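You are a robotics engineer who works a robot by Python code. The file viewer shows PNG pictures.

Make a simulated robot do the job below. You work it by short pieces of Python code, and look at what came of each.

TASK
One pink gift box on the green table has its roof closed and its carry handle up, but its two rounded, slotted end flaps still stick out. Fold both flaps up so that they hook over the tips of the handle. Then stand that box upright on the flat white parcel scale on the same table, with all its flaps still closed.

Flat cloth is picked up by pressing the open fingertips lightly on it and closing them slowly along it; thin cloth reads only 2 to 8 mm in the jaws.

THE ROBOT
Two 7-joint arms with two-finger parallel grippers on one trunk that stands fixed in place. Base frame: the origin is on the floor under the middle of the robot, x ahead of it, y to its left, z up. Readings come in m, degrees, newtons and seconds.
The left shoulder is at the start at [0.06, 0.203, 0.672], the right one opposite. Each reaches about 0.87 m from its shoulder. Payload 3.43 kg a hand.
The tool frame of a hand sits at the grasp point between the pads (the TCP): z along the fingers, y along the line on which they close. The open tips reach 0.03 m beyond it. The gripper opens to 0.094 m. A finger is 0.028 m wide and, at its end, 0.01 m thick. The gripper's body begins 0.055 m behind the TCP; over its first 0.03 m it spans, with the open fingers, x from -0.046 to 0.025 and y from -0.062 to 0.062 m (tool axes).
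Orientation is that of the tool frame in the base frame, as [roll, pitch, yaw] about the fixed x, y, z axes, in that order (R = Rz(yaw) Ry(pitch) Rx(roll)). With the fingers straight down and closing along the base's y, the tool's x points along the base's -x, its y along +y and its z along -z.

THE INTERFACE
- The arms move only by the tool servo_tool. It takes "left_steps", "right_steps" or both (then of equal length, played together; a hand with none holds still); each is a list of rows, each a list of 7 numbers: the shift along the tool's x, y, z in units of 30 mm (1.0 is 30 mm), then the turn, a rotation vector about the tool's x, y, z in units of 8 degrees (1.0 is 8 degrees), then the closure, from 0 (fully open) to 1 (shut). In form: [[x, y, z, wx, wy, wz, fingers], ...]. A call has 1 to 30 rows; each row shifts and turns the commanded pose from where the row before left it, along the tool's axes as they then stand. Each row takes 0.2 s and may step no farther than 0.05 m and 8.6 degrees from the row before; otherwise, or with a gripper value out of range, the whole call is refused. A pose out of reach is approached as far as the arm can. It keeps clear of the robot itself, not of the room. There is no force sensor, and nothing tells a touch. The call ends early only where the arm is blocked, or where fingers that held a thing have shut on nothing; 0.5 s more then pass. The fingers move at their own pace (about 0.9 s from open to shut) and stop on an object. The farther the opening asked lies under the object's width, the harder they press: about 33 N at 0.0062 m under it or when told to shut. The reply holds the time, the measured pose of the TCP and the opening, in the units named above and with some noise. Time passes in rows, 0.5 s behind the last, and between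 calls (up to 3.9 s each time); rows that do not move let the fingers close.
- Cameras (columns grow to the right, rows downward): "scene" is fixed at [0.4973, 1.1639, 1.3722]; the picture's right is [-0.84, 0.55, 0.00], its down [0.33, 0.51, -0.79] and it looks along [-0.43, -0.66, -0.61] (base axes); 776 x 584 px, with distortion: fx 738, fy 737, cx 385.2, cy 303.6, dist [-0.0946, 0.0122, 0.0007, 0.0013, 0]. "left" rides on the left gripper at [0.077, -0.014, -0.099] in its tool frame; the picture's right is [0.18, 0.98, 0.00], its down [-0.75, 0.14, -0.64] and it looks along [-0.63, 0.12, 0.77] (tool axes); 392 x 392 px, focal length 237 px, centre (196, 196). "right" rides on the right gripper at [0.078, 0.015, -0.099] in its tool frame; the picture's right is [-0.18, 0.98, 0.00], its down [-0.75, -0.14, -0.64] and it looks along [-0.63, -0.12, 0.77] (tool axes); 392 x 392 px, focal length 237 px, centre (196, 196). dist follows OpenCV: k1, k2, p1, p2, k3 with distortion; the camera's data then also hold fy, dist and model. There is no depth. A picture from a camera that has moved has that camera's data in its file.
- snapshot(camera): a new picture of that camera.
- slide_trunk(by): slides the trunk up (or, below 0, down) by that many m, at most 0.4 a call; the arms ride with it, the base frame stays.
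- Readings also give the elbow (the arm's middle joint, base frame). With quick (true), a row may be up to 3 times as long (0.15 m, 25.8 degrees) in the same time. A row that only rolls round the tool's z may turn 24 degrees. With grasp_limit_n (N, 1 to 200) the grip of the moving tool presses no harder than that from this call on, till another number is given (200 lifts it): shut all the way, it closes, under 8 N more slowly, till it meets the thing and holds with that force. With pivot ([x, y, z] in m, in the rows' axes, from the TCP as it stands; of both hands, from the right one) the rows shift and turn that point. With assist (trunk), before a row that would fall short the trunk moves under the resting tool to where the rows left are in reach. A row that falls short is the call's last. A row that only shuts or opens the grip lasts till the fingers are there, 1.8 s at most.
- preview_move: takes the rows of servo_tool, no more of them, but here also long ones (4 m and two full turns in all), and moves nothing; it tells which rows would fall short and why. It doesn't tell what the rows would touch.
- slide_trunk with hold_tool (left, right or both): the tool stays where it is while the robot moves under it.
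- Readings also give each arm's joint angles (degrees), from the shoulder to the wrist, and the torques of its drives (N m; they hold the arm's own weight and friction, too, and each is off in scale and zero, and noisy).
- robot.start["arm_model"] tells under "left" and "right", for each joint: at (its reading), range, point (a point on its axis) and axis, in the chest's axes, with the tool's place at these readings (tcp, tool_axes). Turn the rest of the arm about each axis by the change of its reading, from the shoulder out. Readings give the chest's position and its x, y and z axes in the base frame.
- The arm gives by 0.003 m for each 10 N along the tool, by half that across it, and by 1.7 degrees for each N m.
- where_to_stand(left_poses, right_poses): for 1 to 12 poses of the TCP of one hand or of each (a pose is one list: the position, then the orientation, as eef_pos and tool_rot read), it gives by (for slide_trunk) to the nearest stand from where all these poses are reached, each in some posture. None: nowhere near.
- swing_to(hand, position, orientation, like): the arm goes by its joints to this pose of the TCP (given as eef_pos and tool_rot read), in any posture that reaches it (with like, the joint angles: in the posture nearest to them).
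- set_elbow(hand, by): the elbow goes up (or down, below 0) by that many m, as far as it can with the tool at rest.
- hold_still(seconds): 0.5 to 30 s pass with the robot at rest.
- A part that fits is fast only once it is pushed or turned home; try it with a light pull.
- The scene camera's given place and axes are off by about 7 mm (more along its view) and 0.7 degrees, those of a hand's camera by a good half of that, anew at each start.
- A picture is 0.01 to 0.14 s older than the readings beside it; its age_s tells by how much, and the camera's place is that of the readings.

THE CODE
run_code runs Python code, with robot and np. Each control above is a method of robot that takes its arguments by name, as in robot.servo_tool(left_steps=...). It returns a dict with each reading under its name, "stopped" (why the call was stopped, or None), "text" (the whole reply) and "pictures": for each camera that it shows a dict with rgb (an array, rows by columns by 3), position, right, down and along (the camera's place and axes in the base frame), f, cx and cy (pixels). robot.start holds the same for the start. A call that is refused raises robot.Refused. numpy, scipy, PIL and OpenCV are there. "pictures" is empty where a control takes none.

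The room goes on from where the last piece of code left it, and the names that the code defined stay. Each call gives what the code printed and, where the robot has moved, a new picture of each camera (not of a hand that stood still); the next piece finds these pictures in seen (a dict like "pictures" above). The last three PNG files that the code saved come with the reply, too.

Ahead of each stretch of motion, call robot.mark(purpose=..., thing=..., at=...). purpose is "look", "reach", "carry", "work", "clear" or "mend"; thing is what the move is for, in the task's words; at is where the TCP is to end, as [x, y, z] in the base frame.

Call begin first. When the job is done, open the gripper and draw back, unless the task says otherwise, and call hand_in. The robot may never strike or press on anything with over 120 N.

Request:
begin()

```text
The code runs in /workdir/runs/start0.
t: 0.0
left_eef_pos: [0.2599, 0.3683, 0.9592]
left_tool_rot: [-180.0, -0.2, -179.9]
left_gripper_width: 0.0941
left_joint angles: [61.2, -23.9, 32.2, 78.6, -5.1, 111.6, -32.5]
left_joint torques: [-1.87, -5.0, 0.94, -6.29, -0.12, -0.02, -0.04]
left_elbow: [0.0263, 0.2156, 1.0159]
right_eef_pos: [0.3131, 0.0108, 0.959]
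right_tool_rot: [-180.0, -0.1, -180.0]
right_gripper_width: 0.0943
right_joint angles: [-56.3, 17.3, -0.8, 65.9, -11.9, 113.1, 52.5]
right_joint torques: [-2.66, -7.0, 1.27, -5.82, 0.05, 0.0, -0.01]
right_elbow: [0.1369, -0.2039, 1.0075]
trunk travel left (down, up): [-0.227, 0.023]
chest position: [0.0007, -0.0001, 0.6701]
chest axes: [[1.0, -0.0002, -0.0012], [0.0002, 1.0, -0.0007], [0.0012, 0.0007, 1.0]]
at 0 s; pictures: scene, right, left
```

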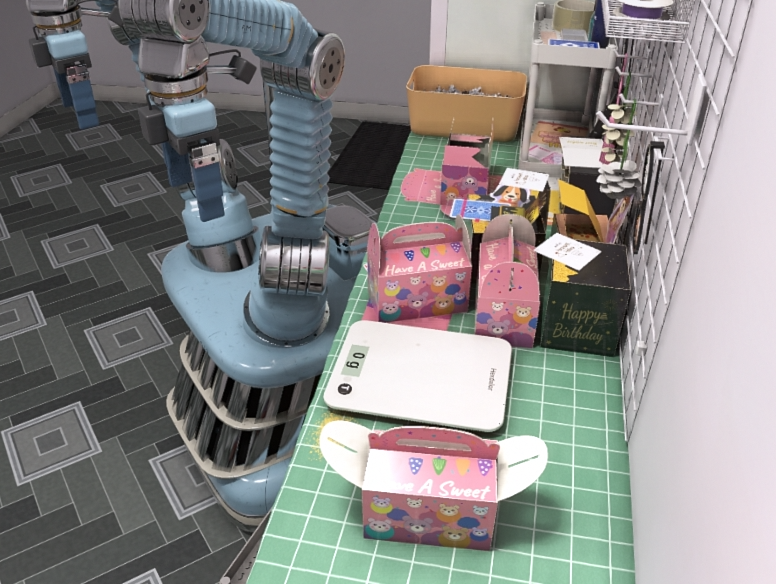

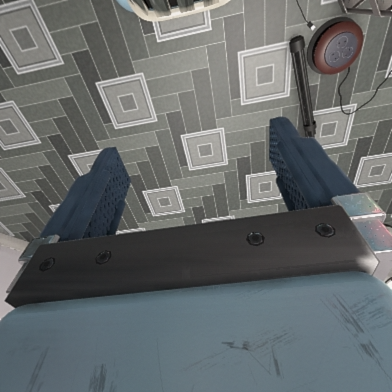

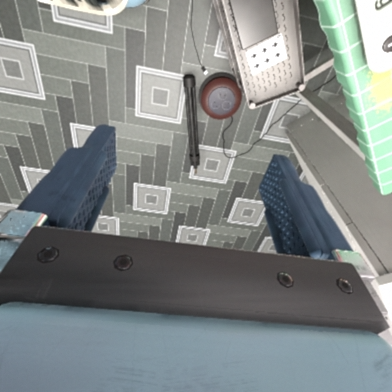

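```python
import cv2, json
from PIL import Image
s=robot.start
for k,v in s.items():
    if k not in('pictures',): print(k, v)
for c,p in s['pictures'].items():
    print(c,{k:(v if k!='rgb' else v.shape) for k,v in p.items()})
im=s['pictures']['scene']['rgb']
Image.fromarray(im).crop((290,290,590,584)).resize((1200,1176),Image.LANCZOS).save('a.png')
Image.fromarray(im).resize((1552,1168),Image.LANCZOS).save('b.png')
Image.fromarray(s['pictures']['left']['rgb']).resize((1176,1176),Image.LANCZOS).save('c.png')
```

```text
stopped None
text t: 0.0
left_eef_pos: [0.2599, 0.3683, 0.9592]
left_tool_rot: [-180.0, -0.2, -179.9]
left_gripper_width: 0.0941
left_joint angles: [61.2, -23.9, 32.2, 78.6, -5.1, 111.6, -32.5]
left_joint torques: [-1.87, -5.0, 0.94, -6.29, -0.12, -0.02, -0.04]
left_elbow: [0.0263, 0.2156, 1.0159]
right_eef_pos: [0.3131, 0.0108, 0.959]
right_tool_rot: [-180.0, -0.1, -180.0]
right_gripper_width: 0.0943
right_joint angles: [-56.3, 17.3, -0.8, 65.9, -11.9, 113.1, 52.5]
right_joint torques: [-2.66, -7.0, 1.27, -5.82, 0.05, 0.0, -0.01]
right_elbow: [0.1369, -0.2039, 1.0075]
trunk travel left (down, up): [-0.227, 0.023]
chest position: [0.0007, -0.0001, 0.6701]
chest axes: [[1.0, -0.0002, -0.0012], [0.0002, 1.0, -0.0007], [0.0012, 0.0007, 1.0]]
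t 0.0
left_eef_pos [0.2599, 0.3683, 0.9592]
left_tool_rot [-180.0, -0.2, -179.9]
left_gripper_width 0.0941
left_joint angles [61.2, -23.9, 32.2, 78.6, -5.1, 111.6, -32.5]
left_joint torques [-1.87, -5.0, 0.94, -6.29, -0.12, -0.02, -0.04]
left_elbow [0.0263, 0.2156, 1.0159]
right_eef_pos [0.3131, 0.0108, 0.959]
right_tool_rot [-180.0, -0.1, -180.0]
right_gripper_width 0.0943
right_joint angles [-56.3, 17.3, -0.8, 65.9, -11.9, 113.1, 52.5]
right_joint torques [-2.66, -7.0, 1.27, -5.82, 0.05, 0.0, -0.01]
right_elbow [0.1369, -0.2039, 1.0075]
trunk travel left (down, up) [-0.227, 0.023]
chest position [0.0007, -0.0001, 0.6701]
chest axes [[1.0, -0.0002, -0.0012], [0.0002, 1.0, -0.0007], [0.0012, 0.0007, 1.0]]
arm_model {'left': {'at': [61.2, -23.92, 32.15, 78.56, -5.14, 111.63, -32.54], 'range': [[-129.0, 129.0], [-84.0, 118.0], [-147.0, 147.0], [2.0, 147.0], [-164.0, 164.0], [-115.0, 115.0], [-172.0, 172.0]], 'point': [[0.0594, 0.1469, -0.1508], [0.0592, 0.2023, 0.0013], [0.039, 0.2002, 0.1022], [0.0224, 0.2139, 0.3443], [0.0887, 0.26, 0.4156], [0.2575, 0.3676, 0.4953], [0.2576, 0.3677, 0.4253]], 'axis': [[-0.0011, 0.3422, 0.9396], [-0.8761, 0.4527, -0.1659], [0.1965, 0.021, -0.9803], [-0.5075, 0.8576, -0.0833], [-0.7834, -0.4995, -0.37], [-0.5376, 0.8432, -0.0001], [-0.0013, -0.0007, 1.0]], 'slides': [False, False, False, False, False, False, False], 'tcp': [0.2577, 0.3678, 0.2903], 'tool_axes': [[-1.0, 0.0003, -0.0013], [0.0003, 1.0, 0.0007], [0.0013, 0.0007, -1.0]]}, 'right': {'at': [-56.32, 17.33, -0.79, 65.91, -11.87, 113.05, 52.46], 'range': [[-129.0, 129.0], [-84.0, 118.0], [-147.0, 147.0], [2.0, 147.0], [-164.0, 164.0], [-115.0, 115.0], [-172.0, 172.0]], 'point': [[0.0594, -0.1477, -0.151], [0.0592, -0.2033, 0.001], [0.0761, -0.2131, 0.1021], [0.1352, -0.2053, 0.3376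], [0.1895, -0.1471, 0.4103], [0.3103, 0.0099, 0.4949], [0.3103, 0.01, 0.4249]], 'axis': [[0.0011, 0.3436, -0.9391], [-0.8324, 0.5208, 0.1896], [0.164, -0.0952, 0.9819], [-0.825, 0.5325, 0.1895], [0.5607, 0.7289, 0.3928], [-0.7927, 0.6096, 0.0003], [0.0006, 0.0012, -1.0]], 'slides': [False, False, False, False, False, False, False], 'tcp': [0.3104, 0.0102, 0.2899], 'tool_axes': [[-1.0, 0.0004, -0.0006], [0.0004, 1.0, 0.0012], [0.0006, 0.0012, -1.0]]}}
scene {'position': array([0.4973, 1.1639, 1.3722]), 'right': array([-0.8368,  0.5476,  0.    ]), 'down': array([ 0.3343,  0.5109, -0.792 ]), 'along': array([-0.4337, -0.6627, -0.6105]), 'f': 738.0, 'cx': 385.2, 'cy': 303.6, 'fy': 737.0, 'dist': array([-0.0946,  0.0122,  0.0007,  0.0013,  0.    ]), 'model': 'radial', 'age_s': 0.109, 'rgb': (584, 776, 3)}
right {'position': array([0.2359, 0.0279, 1.0582]), 'right': array([ 0.1833,  0.9831, -0.0012]), 'down': array([ 0.755 , -0.14  ,  0.6406]), 'along': array([ 0.6296, -0.1183, -0.7679]), 'f': 236.6, 'cx': 196.0, 'cy': 196.0, 'age_s': 0.13, 'rgb': (392, 392, 3)}
left {'position': array([0.1819, 0.3548, 1.0581]), 'right': array([-0.1837,  0.983 , -0.0012]), 'down': array([0.7546, 0.1417, 0.6406]), 'along': array([ 0.6299,  0.1168, -0.7678]), 'f': 236.6, 'cx': 196.0, 'cy': 196.0, 'age_s': 0.131, 'rgb': (392, 392, 3)}
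at 0 s; pictures: a.png, b.png, c.png
```

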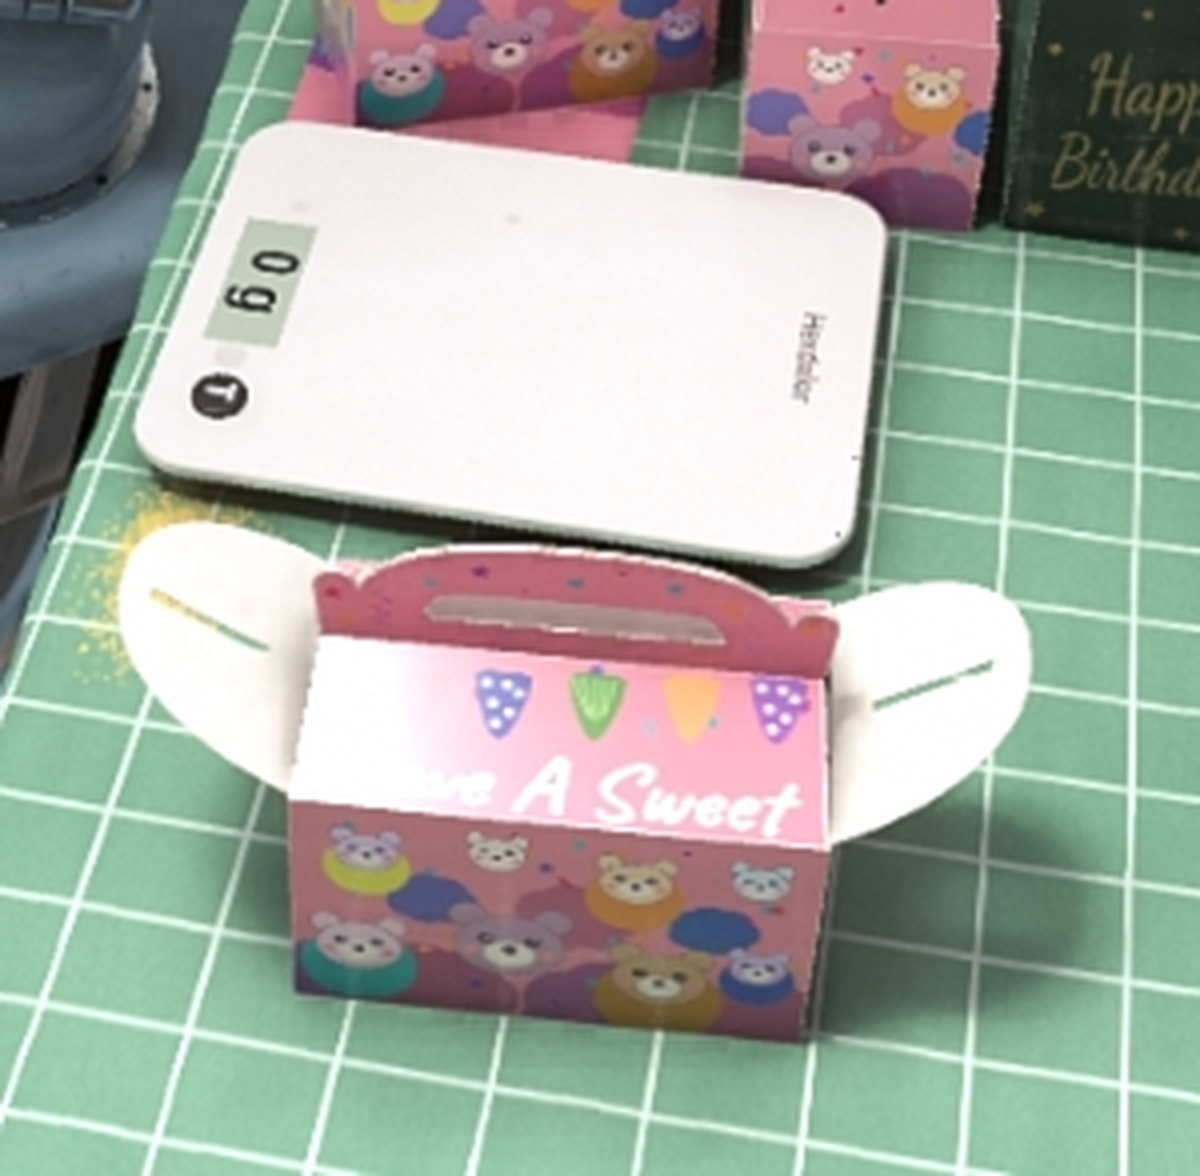

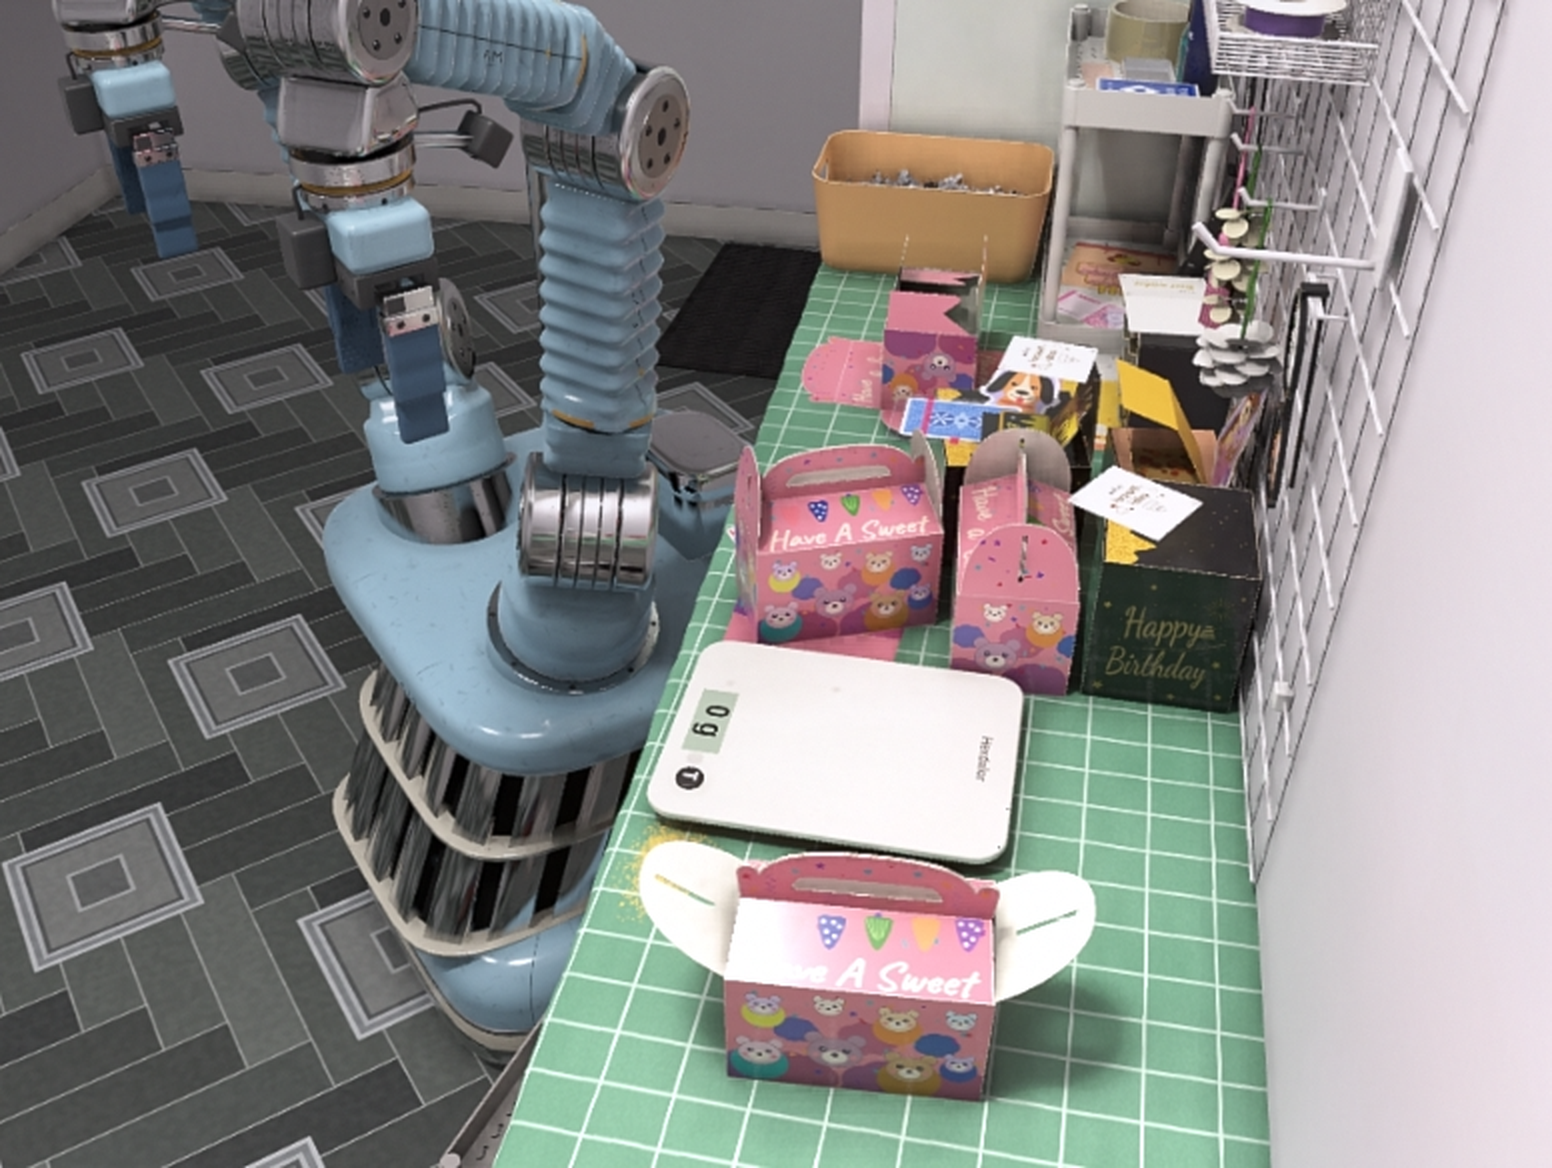

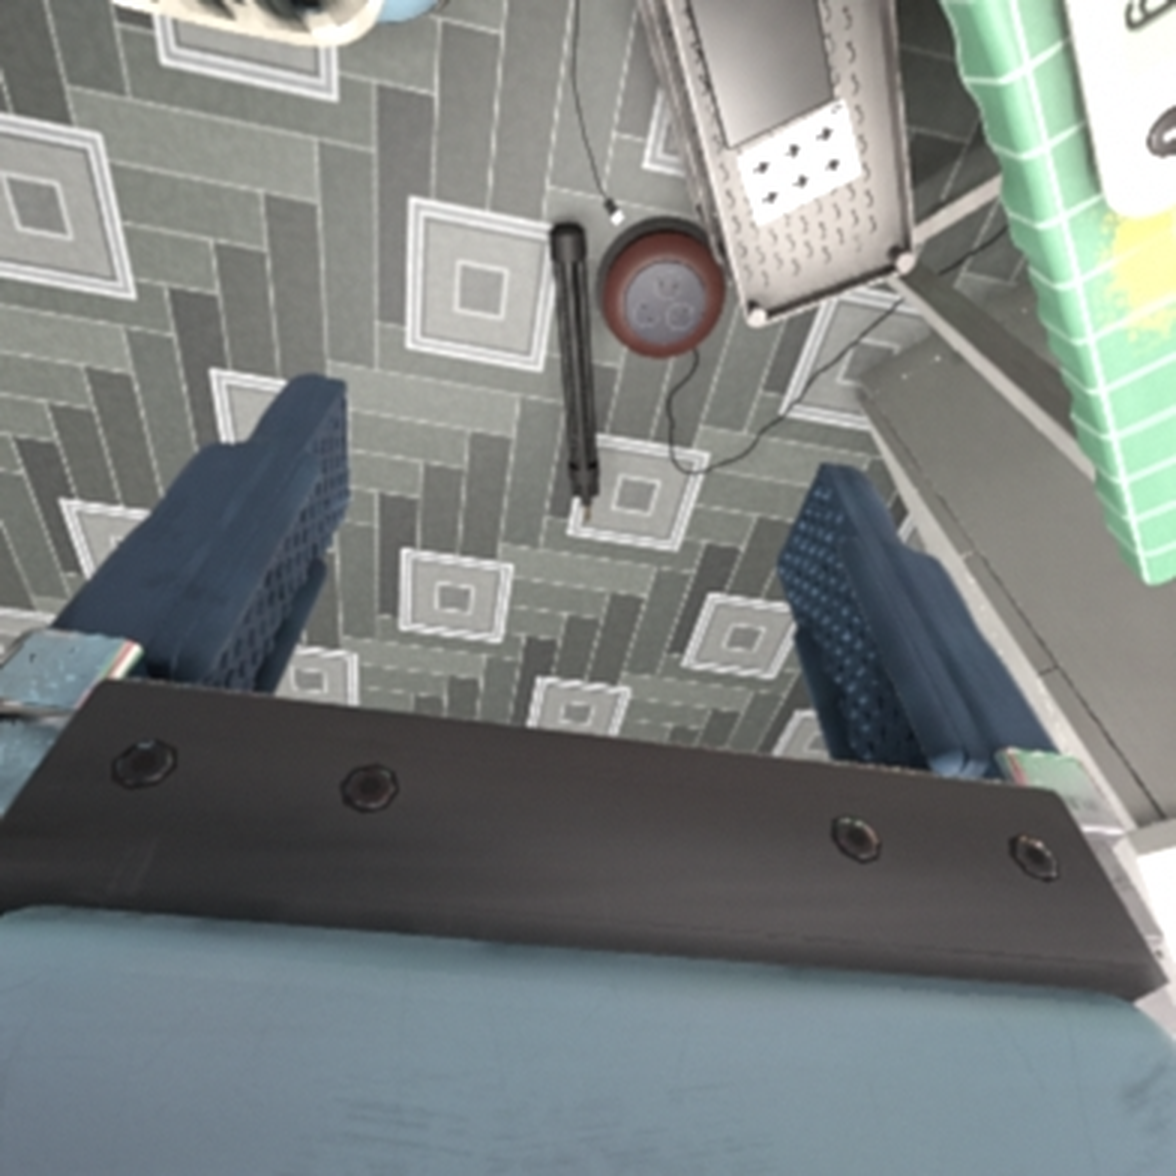

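```python
from scipy.spatial.transform import Rotation as Rot
from scipy.optimize import least_squares
np.set_printoptions(precision=4,suppress=True,linewidth=150)
def Kd(p):
    K=np.array([[p['f'],0,p['cx']],[0,p.get('fy',p['f']),p['cy']],[0,0,1.]])
    d=np.array(p.get('dist',np.zeros(5)),float)
    return K,d
def Rc(p): return np.array([p['right'],p['down'],p['along']],float)
def ray(p,u,v):
    K,d=Kd(p)
    x=cv2.undistortPoints(np.array([[[u,v]]],float),K,d)[0,0]
    r=Rc(p).T@np.array([x[0],x[1],1.]); return np.array(p['position'],float),r/np.linalg.norm(r)
def onz(p,u,v,z):
    o,r=ray(p,u,v); return o+r*(z-o[2])/r[2]
def proj(p,P):
    P=np.atleast_2d(np.array(P,float)); K,d=Kd(p)
    c=(P-p['position'])@Rc(p).T
    return cv2.projectPoints(c,np.zeros(3),np.zeros(3),K,d)[0][:,0]
def tri(*obs):
    A=np.zeros((3,3));b=np.zeros(3);rs=[]
    for p,u,v in obs:
        o,r=ray(p,u,v);M=np.eye(3)-np.outer(r,r);A+=M;b+=M@o;rs.append((o,M))
    X=np.linalg.solve(A,b)
    return X,[np.linalg.norm(M@(X-o)) for o,M in rs]
def crop(p,box,sc,name,grid=10,pts=None):
    im=p['rgb'] if isinstance(p,dict) else p
    x0,y0,x1,y1=box
    a=np.array(Image.fromarray(im).crop(box).resize(((x1-x0)*sc,(y1-y0)*sc),Image.BICUBIC)).copy()
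    if grid:
        for x in range((x0//grid+1)*grid,x1,grid):
            X=int((x-x0+.5)*sc); cv2.line(a,(X,0),(X,8),(255,0,0),1); cv2.putText(a,str(x),(X-12,20),0,0.38,(255,0,0),1)
        for y in range((y0//grid+1)*grid,y1,grid):
            Y=int((y-y0+.5)*sc); cv2.line(a,(0,Y),(8,Y),(255,0,0),1); cv2.putText(a,str(y),(10,Y+4),0,0.38,(255,0,0),1)
    if pts is not None:
        for u,v in pts:
            cv2.drawMarker(a,(int((u-x0+.5)*sc),int((v-y0+.5)*sc)),(0,0,255),cv2.MARKER_CROSS,10,1)
    Image.fromarray(a).save(name)
S0=s['pictures']['scene'];L0=s['pictures']['left']
# average several stills to cut the grain
ims=[robot.snapshot(camera='scene') for i in range(6)]
print(ims[0].keys(), ims[0]['text'][:300])
Sa=dict(S0);Sa['rgb']=np.mean([i['pictures']['scene']['rgb'] for i in ims],0).astype(np.uint8)
crop(Sa,(310,400,440,560),8,'a.png')
crop(Sa,(430,400,560,560),8,'b.png')
crop(L0,(300,0,392,130),9,'c.png')
print(tri((S0,344.3,388.8),(L0,391,43)))
```

```text
dict_keys(['stopped', 'text', 'taken', 'pictures']) taken
(array([0.1793, 0.5854, 0.7315]), [np.float64(5.48633635555939e-06), np.float64(5.486336355630785e-06)])
at 0 s; pictures: a.png, b.png, c.png
```

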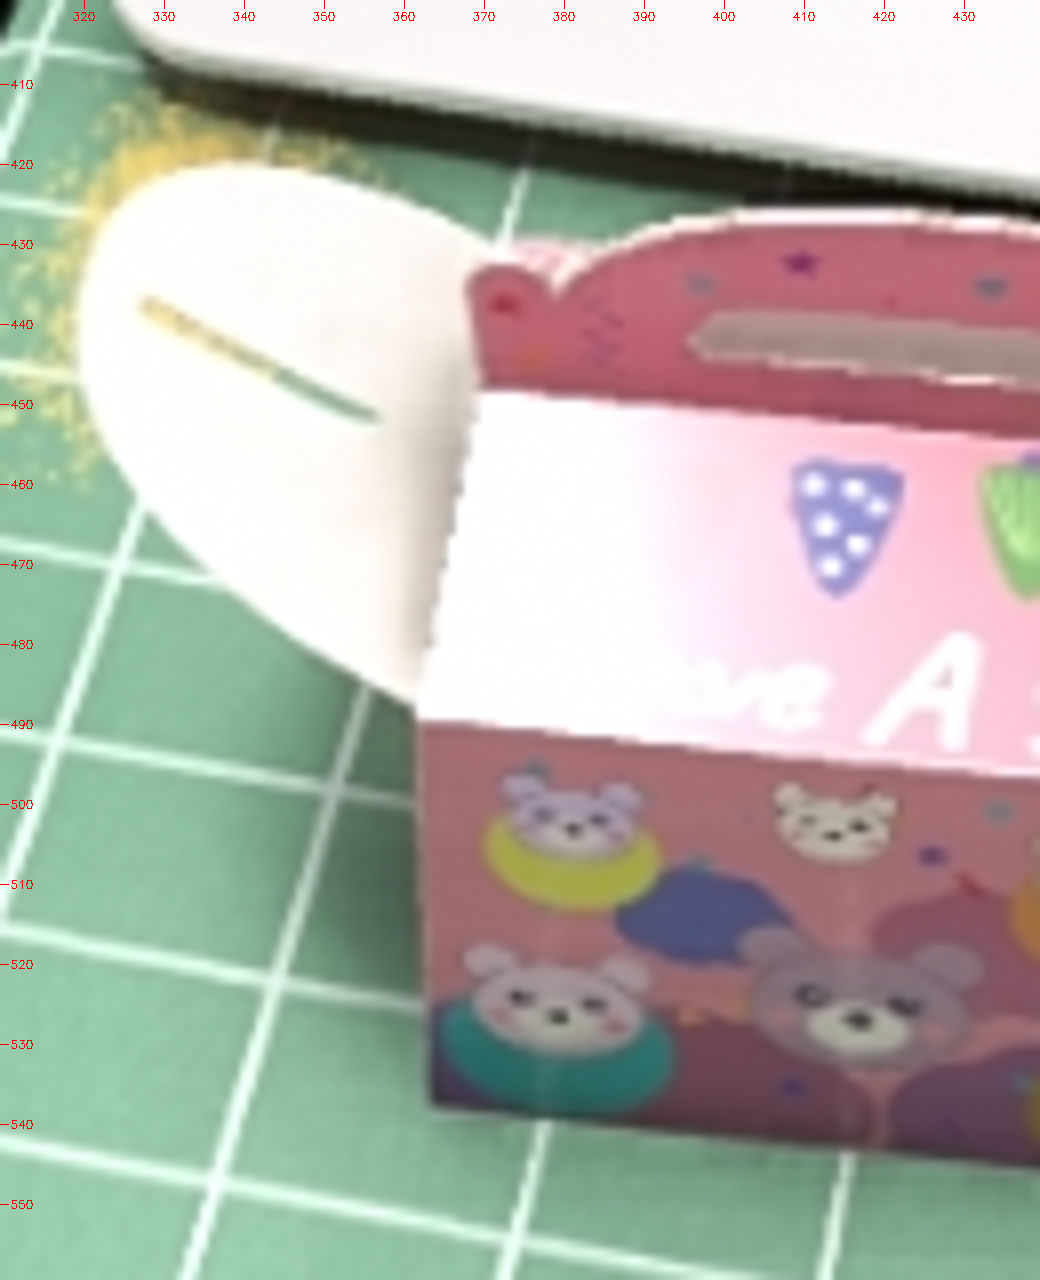

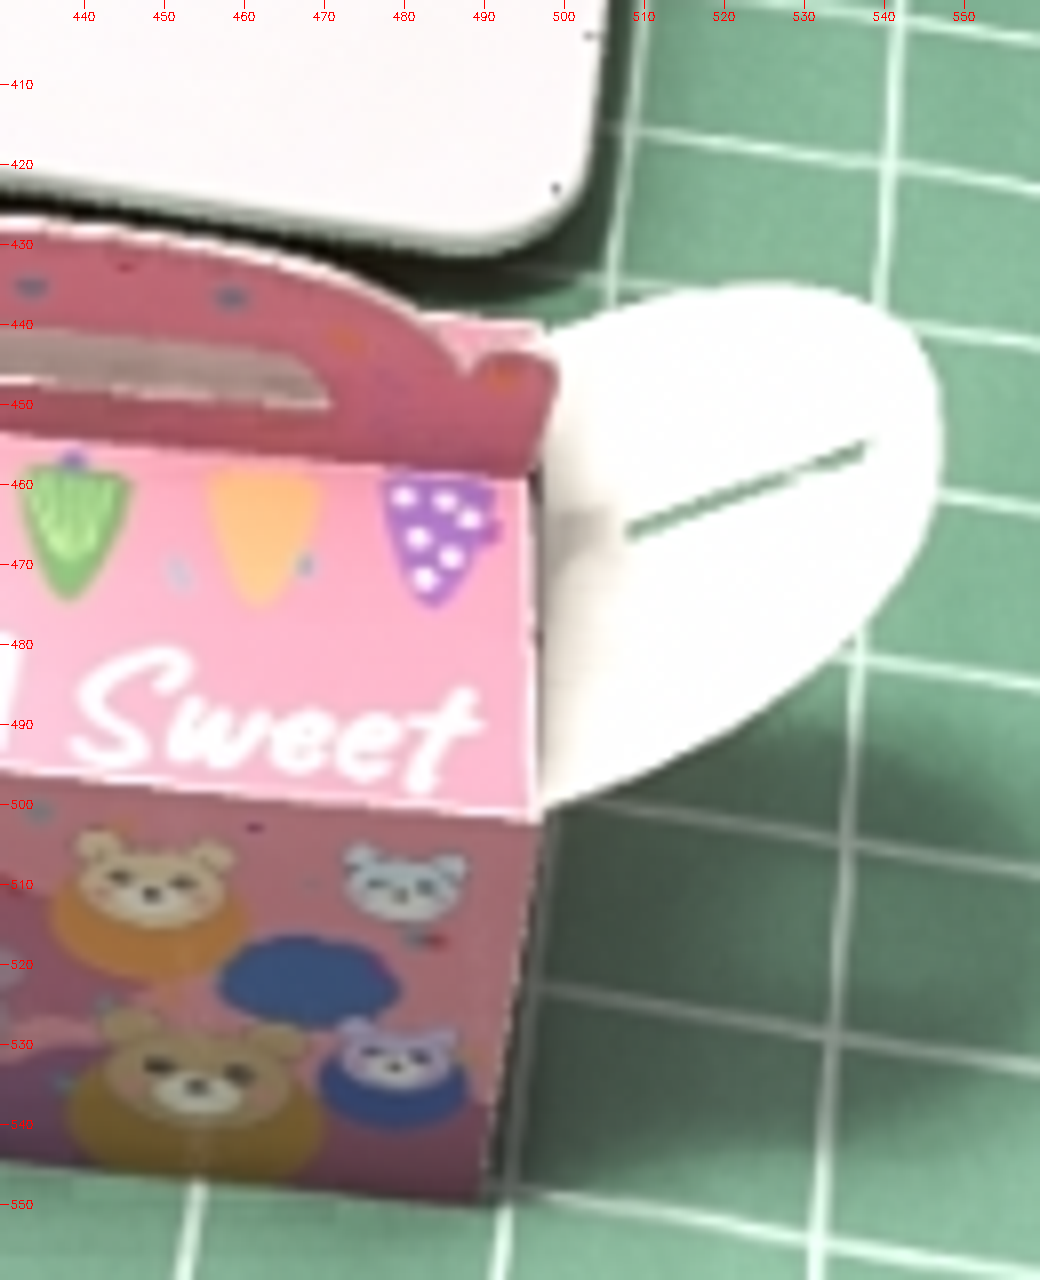

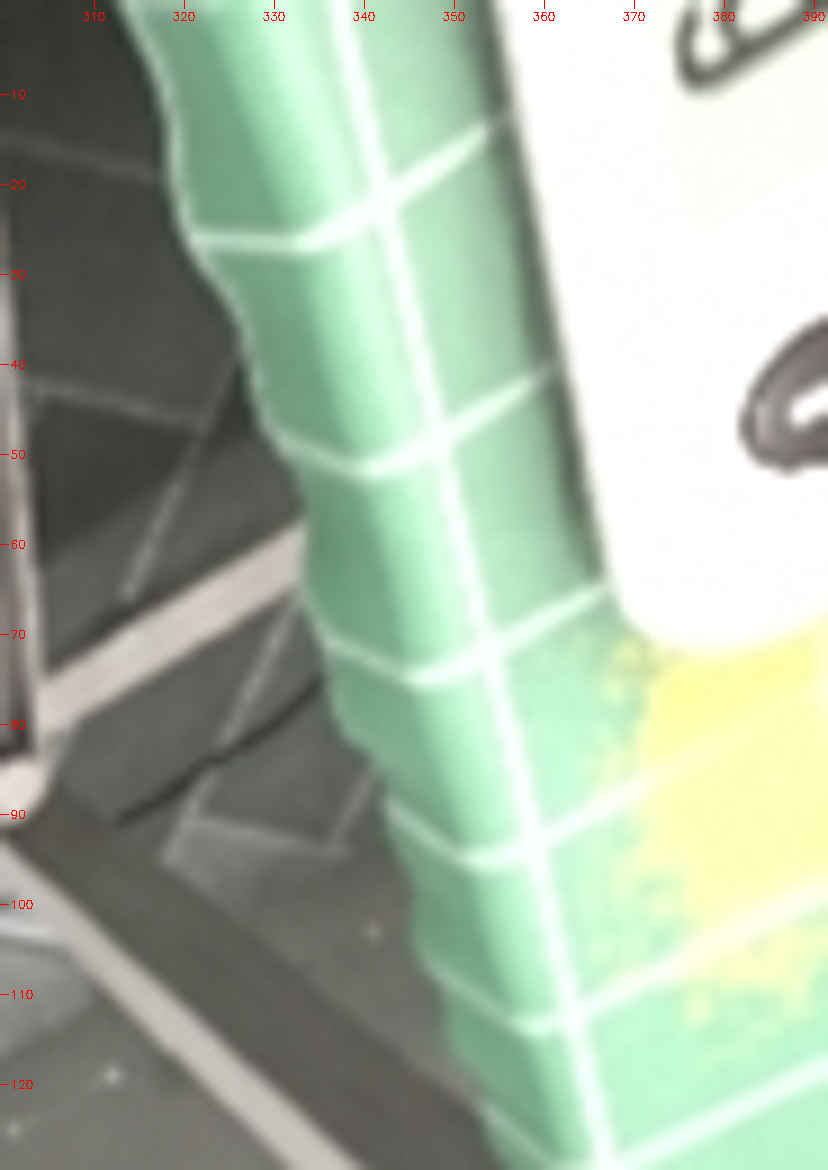

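```python
print(tri((S0,314.5,405.5),(L0,353.6,71.8)))
print(tri((S0,314.5,405.5),(L0,348.2,48.5)))
for z in (0.70,0.71,0.72):
    print(z,[onz(L0,u,v,z) for u,v in [(342,22),(348.2,48.5),(353.6,71.8),(358.8,93.2),(363,112.5)]])
    print(z,[onz(S0,u,v,z) for u,v in [(314.5,405.5),(324.5,470),(317,492.8),(351.3,498.3),(344.2,522.5),(337,548),(373.8,554.2)]])
    print('box',onz(S0,363.5,538,z),onz(S0,490,550.3,z))
crop(Sa,(360,205,480,335),9,'a.png')
crop(Sa,(460,205,560,355),8,'b.png')
crop(Sa,(270,380,390,500),8,'c.png')
```

```text
(array([0.2164, 0.5732, 0.7122]), [np.float64(0.00038874002702005443), np.float64(0.00038874002701995875)])
(array([0.2013, 0.5582, 0.6939]), [np.float64(0.006944648213056022), np.float64(0.006944648213055988)])
0.7 [array([0.1708, 0.5337, 0.7   ]), array([0.1946, 0.5574, 0.7   ]), array([0.218 , 0.5808, 0.7   ]), array([0.242, 0.605, 0.7  ]), array([0.2661, 0.6286, 0.7   ])]
0.7 [array([0.2109, 0.5624, 0.7   ]), array([0.2518, 0.6603, 0.7   ]), array([0.2752, 0.6843, 0.7   ]), array([0.2467, 0.7118, 0.7   ]), array([0.27  , 0.7353, 0.7   ]), array([0.2929, 0.7589, 0.7   ]), array([0.2645, 0.7863, 0.7   ])]
box [0.263  0.7635 0.7   ] [0.1602 0.8494 0.7   ]
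0.71 [array([0.1711, 0.5287, 0.71  ]), array([0.1942, 0.5518, 0.71  ]), array([0.217 , 0.5745, 0.71  ]), array([0.2403, 0.5981, 0.71  ]), array([0.2638, 0.621 , 0.71  ])]
0.71 [array([0.2151, 0.5714, 0.71  ]), array([0.2555, 0.6678, 0.71  ]), array([0.2785, 0.6914, 0.71  ]), array([0.2505, 0.7185, 0.71  ]), array([0.2734, 0.7417, 0.71  ]), array([0.296 , 0.7649, 0.71  ]), array([0.268 , 0.7919, 0.71  ])]
box [0.2664 0.7695 0.71  ] [0.1653 0.8541 0.71  ]
0.72 [array([0.1714, 0.5237, 0.72  ]), array([0.1939, 0.5461, 0.72  ]), array([0.216 , 0.5681, 0.72  ]), array([0.2386, 0.5911, 0.72  ]), array([0.2614, 0.6133, 0.72  ])]
0.72 [array([0.2194, 0.5803, 0.72  ]), array([0.2591, 0.6753, 0.72  ]), array([0.2818, 0.6985, 0.72  ]), array([0.2542, 0.7252, 0.72  ]), array([0.2768, 0.7481, 0.72  ]), array([0.299 , 0.7709, 0.72  ]), array([0.2714, 0.7975, 0.72  ])]
box [0.2699 0.7754 0.72  ] [0.1703 0.8587 0.72  ]
at 0 s; pictures: a.png, b.png, c.png
```

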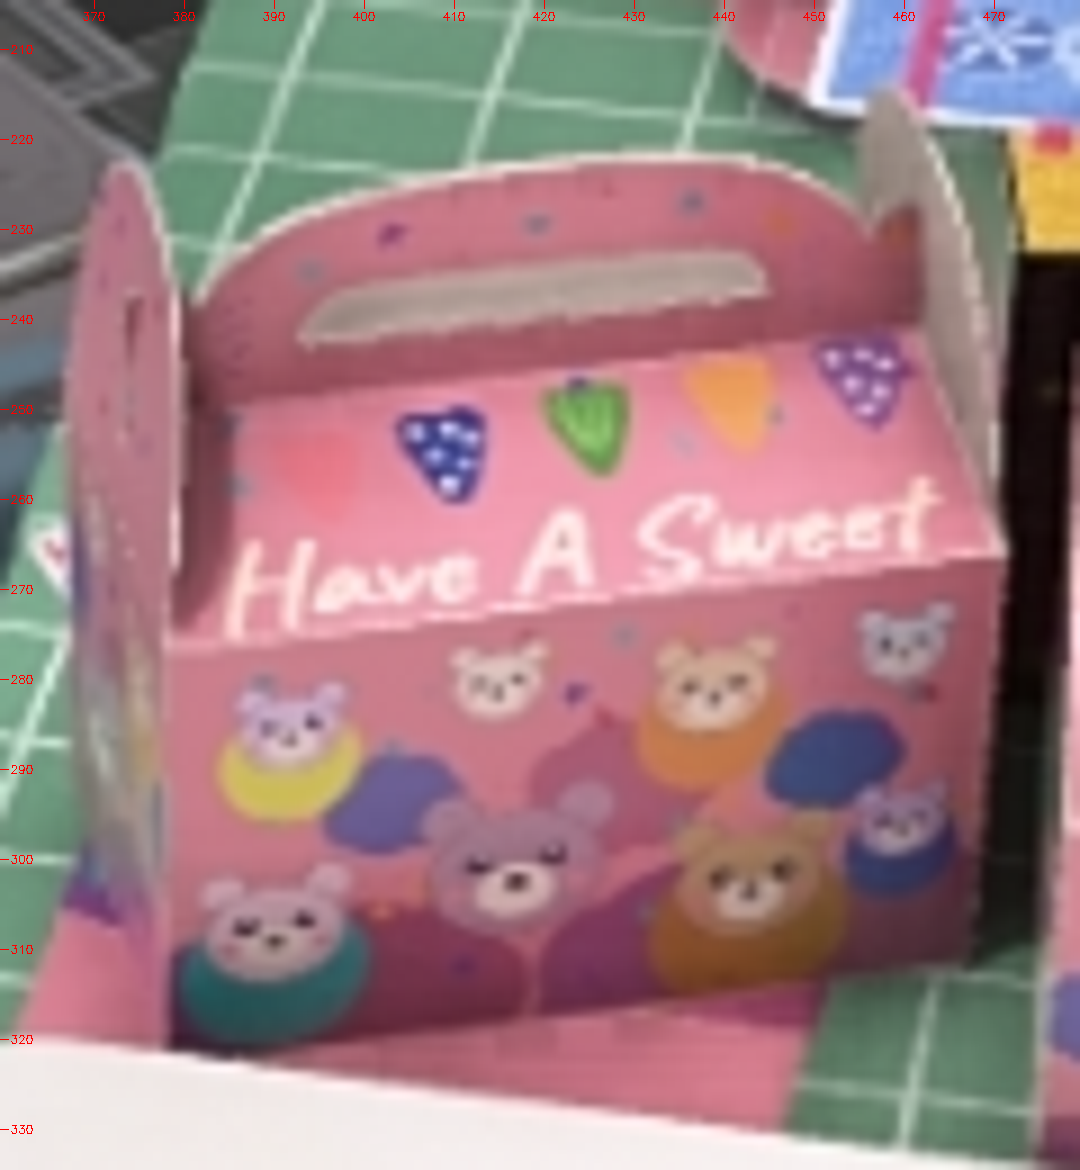

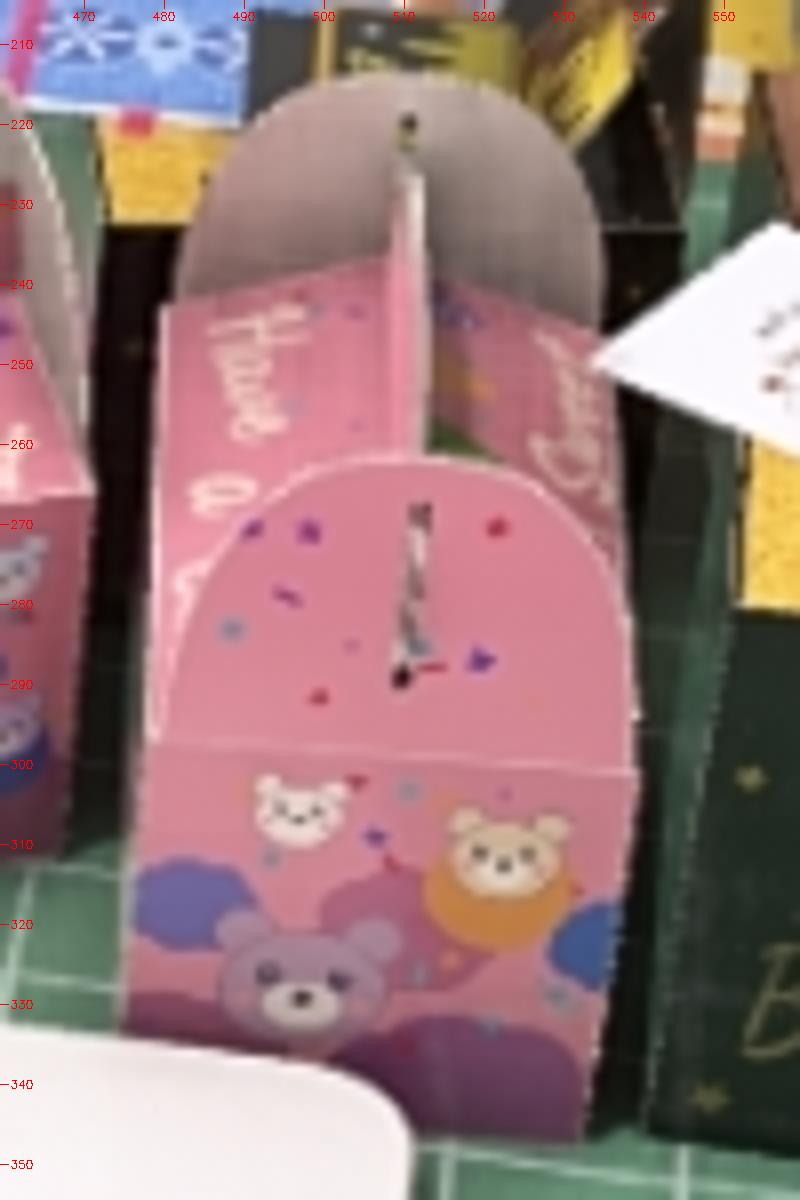

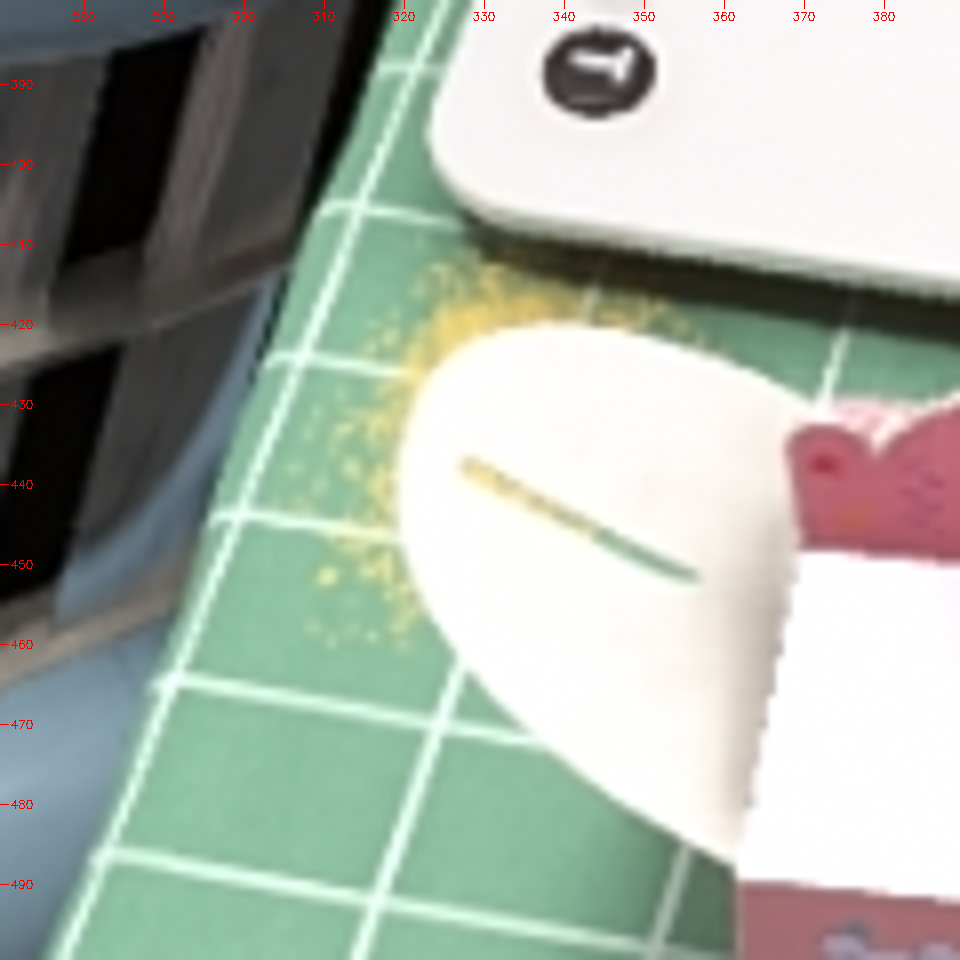

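```python
ZT=0.712
def frame(cx,cy,yaw):
    a=np.array([np.cos(yaw),np.sin(yaw),0]);b=np.array([np.sin(yaw),-np.cos(yaw),0]) # a: toward wall ; b: toward the scene camera
    return lambda u,v,w: np.array([cx,cy,ZT])+a*u+b*v+np.array([0,0,w])
def model(q):
    cx,cy,yaw,L,W,H,Hr,Ue,He,Un,Hn,Ht,a1,a2,s0,s1,Lf=q
    F=frame(cx,cy,yaw)
    fl=lambda sg,a,s:F(sg*(L/2+s*np.sin(a)),0,H+s*np.cos(a))
    return np.array([F(-L/2,W/2,0),F(L/2,W/2,0),F(-L/2,W/2,H),F(L/2,W/2,H),F(-L/2+.001,0.001,Hr),F(L/2-.001,0.001,Hr),F(-L/2,-W/2,H),F(L/2,-W/2,H),
      F(-Ue,0,He),F(Ue,0,He),F(-Un,0,Hn),F(Un,0,Hn),F(0,0,Ht),fl(-1,a1,s1),fl(-1,a1,s0),fl(1,a2,s0),fl(1,a2,s1),fl(-1,a1,Lf),fl(1,a2,Lf)])
obs=np.array([(363.5,538),(490,550.3),(361.5,489.3),(497,502.3),(369.5,448.2),(496,459.2),(372,429.5),(497.5,439.8),(367.7,435.5),(499.3,446.5),(379,436.5),(488,446),(433,427),(327,437),(357,452),(508,466.3),(538,455.5),(319.8,433.4),(547.3,452.2)])
q0=[0.19,0.78,np.radians(140),.132,.08,.065,.085,.066,.1,.055,.1,.12,1,1,.02,.05,.06]
r=least_squares(lambda q:(proj(S0,model(q))-obs).ravel(),q0)
q=r.x
for n,v in zip('cx,cy,yaw,L,W,H,Hr,Ue,He,Un,Hn,Ht,a1,a2,s0,s1,Lf'.split(','),q): print(n, round(np.degrees(v),2) if n in('yaw','a1','a2') else round(v,4))
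print(r.fun.reshape(-1,2).T)
F=frame(*q[:3])
print('scale',[onz(S0,u,v,0.731) for u,v in [(352,319),(514,337),(502,432),(320,406),(355,360),(344,389)]])
print('wall',[onz(S0,u,v,ZT) for u,v in [(635,580),(627,440),(620,355)]])
print('edge',[onz(S0,u,v,ZT) for u,v in [(249,580),(310,405),(360,290)]])
print('other boxes',[onz(S0,u,v,ZT) for u,v in [(378,321),(467,311),(475,342),(532,347),(615,355)]])
```

```text
cx 0.1915
cy 0.7818
yaw 139.95
L 0.1305
W 0.0799
H 0.0805
Hr 0.0971
Ue 0.0644
He 0.1149
Un 0.0534
Hn 0.1145
Ht 0.1348
a1 57.21
a2 54.57
s0 0.0128
s1 0.047
Lf 0.0562
[[-0.1132 -1.0968  0.2611 -0.5013 -1.5235  1.2836  0.5787 -0.6644 -0.026  -0.0781 -0.2046 -0.2105  0.842   0.7686 -0.2415 -0.0904  0.8273  0.0656
   0.0357]
 [-0.1799  0.0175  0.1067 -0.1852 -0.1841  0.4075 -0.3832  0.1853 -0.3084  0.2977 -0.0728  0.0469  0.0508  0.544   0.5726 -0.4075 -0.43    0.0365
  -0.1212]]
scale [array([0.0995, 0.472 , 0.731 ]), array([-0.063 ,  0.6246,  0.731 ]), array([0.0623, 0.7477, 0.731 ]), array([0.2189, 0.5945, 0.731 ]), array([0.1402, 0.5467, 0.731 ]), array([0.1795, 0.5851, 0.731 ])]
wall [array([0.0677, 0.9638, 0.712 ]), array([-0.0669,  0.8285,  0.712 ]), array([-0.1754,  0.7169,  0.712 ])]
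edge [array([0.3895, 0.7509, 0.712 ]), array([0.2203, 0.5693, 0.712 ]), array([0.0416, 0.3985, 0.712 ])]
other boxes [array([0.0591, 0.4756, 0.712 ]), array([-0.0612,  0.5268,  0.712 ]), array([-0.0276,  0.5872,  0.712 ]), array([-0.0862,  0.6383,  0.712 ]), array([-0.1696,  0.7131,  0.712 ])]
at 0 s; pictures: none, as the robot has not moved
```

```python
C=np.array([q[0],q[1],ZT]);yaw=q[2]
A=np.array([np.cos(yaw),np.sin(yaw),0]);B=np.array([np.sin(yaw),-np.cos(yaw),0]);Z=np.array([0,0,1.])
def W(a,b,h): return C+a*A+b*B+h*Z
def tobox(P): d=np.array(P)-C; return np.array([d@A,d@B,d@Z])
n=np.array([-.709,.705,0]);w0=np.array([-0.0669,0.8285,.712])
def onplane(p,u,v,P0,n):
    o,r=ray(p,u,v); return o+r*((P0-o)@n)/(r@n)
t=np.array([.705,.709,0])
pb=onplane(S0,688,133,w0,n);print('peg base',tobox(pb),'tip',tobox(onplane(S0,598,115,pb,t)))
for nm,u,v in [('grid near edge',735,50),('grid near edge',680,240),('black thing',655,145),('shelf',685,40),('flower',640,190)]:
    print(nm,tobox(onplane(S0,u,v,w0,n)))
print('cam in scene',proj(S0,L0['position']), 'tips',proj(S0,[[0.2599,0.3683+.052,0.9292],[0.2599,0.3683-.052,0.9292],[0.3131,0.0108+.052,0.929]]))
def eul(R): return Rot.from_matrix(R).as_euler('xyz',degrees=True)
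def mat(e): return Rot.from_euler('xyz',e,degrees=True).as_matrix()
def RA(phi):
    f=np.radians(phi);z=np.sin(f)*B-np.cos(f)*Z;y=A;return np.array([np.cross(y,z),y,z]).T
def RB(th,sg=1):
    f=np.radians(th);z=np.sin(f)*A-np.cos(f)*Z;y=sg*B;return np.array([np.cross(y,z),y,z]).T
def pose(P,R): return [float(x) for x in list(P)+list(eul(R))]
for phi in (35,45,55):
    R=RA(phi)
    ps=[pose(W(a,0,h)-0.03*R[:,2],R) for a,h in [(-.13,.095),(-.065,.125),(0,.165),(.135,.15),(.135,.095),(.065,.125)]]
    print(phi,robot.where_to_stand(left_poses=ps)['text'])
for th in (25,35,45):
  for sg in (1,-1):
    R=RB(th,sg)
    ps=[pose(P,R) for P in [W(0,0,.135),W(0,0,.18),[.07,.62,.87]]]
    print(th,sg,robot.where_to_stand(left_poses=ps)['text'])
crop(Sa,(110,0,290,230),5,'a.png')
crop(Sa,(560,0,776,300),4,'b.png',grid=20)
```

```text
peg base [ 0.2366 -0.2355  0.3471] tip [ 0.1441 -0.2432  0.3571]
grid near edge [ 0.2286 -0.14    0.4652]
grid near edge [ 0.2297 -0.1521  0.2694]
black thing [ 0.2505 -0.4003  0.2566]
shelf [ 0.2472 -0.3613  0.404 ]
flower [ 0.2533 -0.4344  0.173 ]
cam in scene [[234.5963  76.7489]] tips [[208.9632 212.1062]
 [178.1433 177.773 ]
 [ 85.8698 121.6842]]
35 by: None
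45 by: None
55 by: 0.0
25 1 by: None
25 -1 by: None
35 1 by: None
35 -1 by: None
45 1 by: None
45 -1 by: None
at 0 s; pictures: scene, a.png, b.png
```

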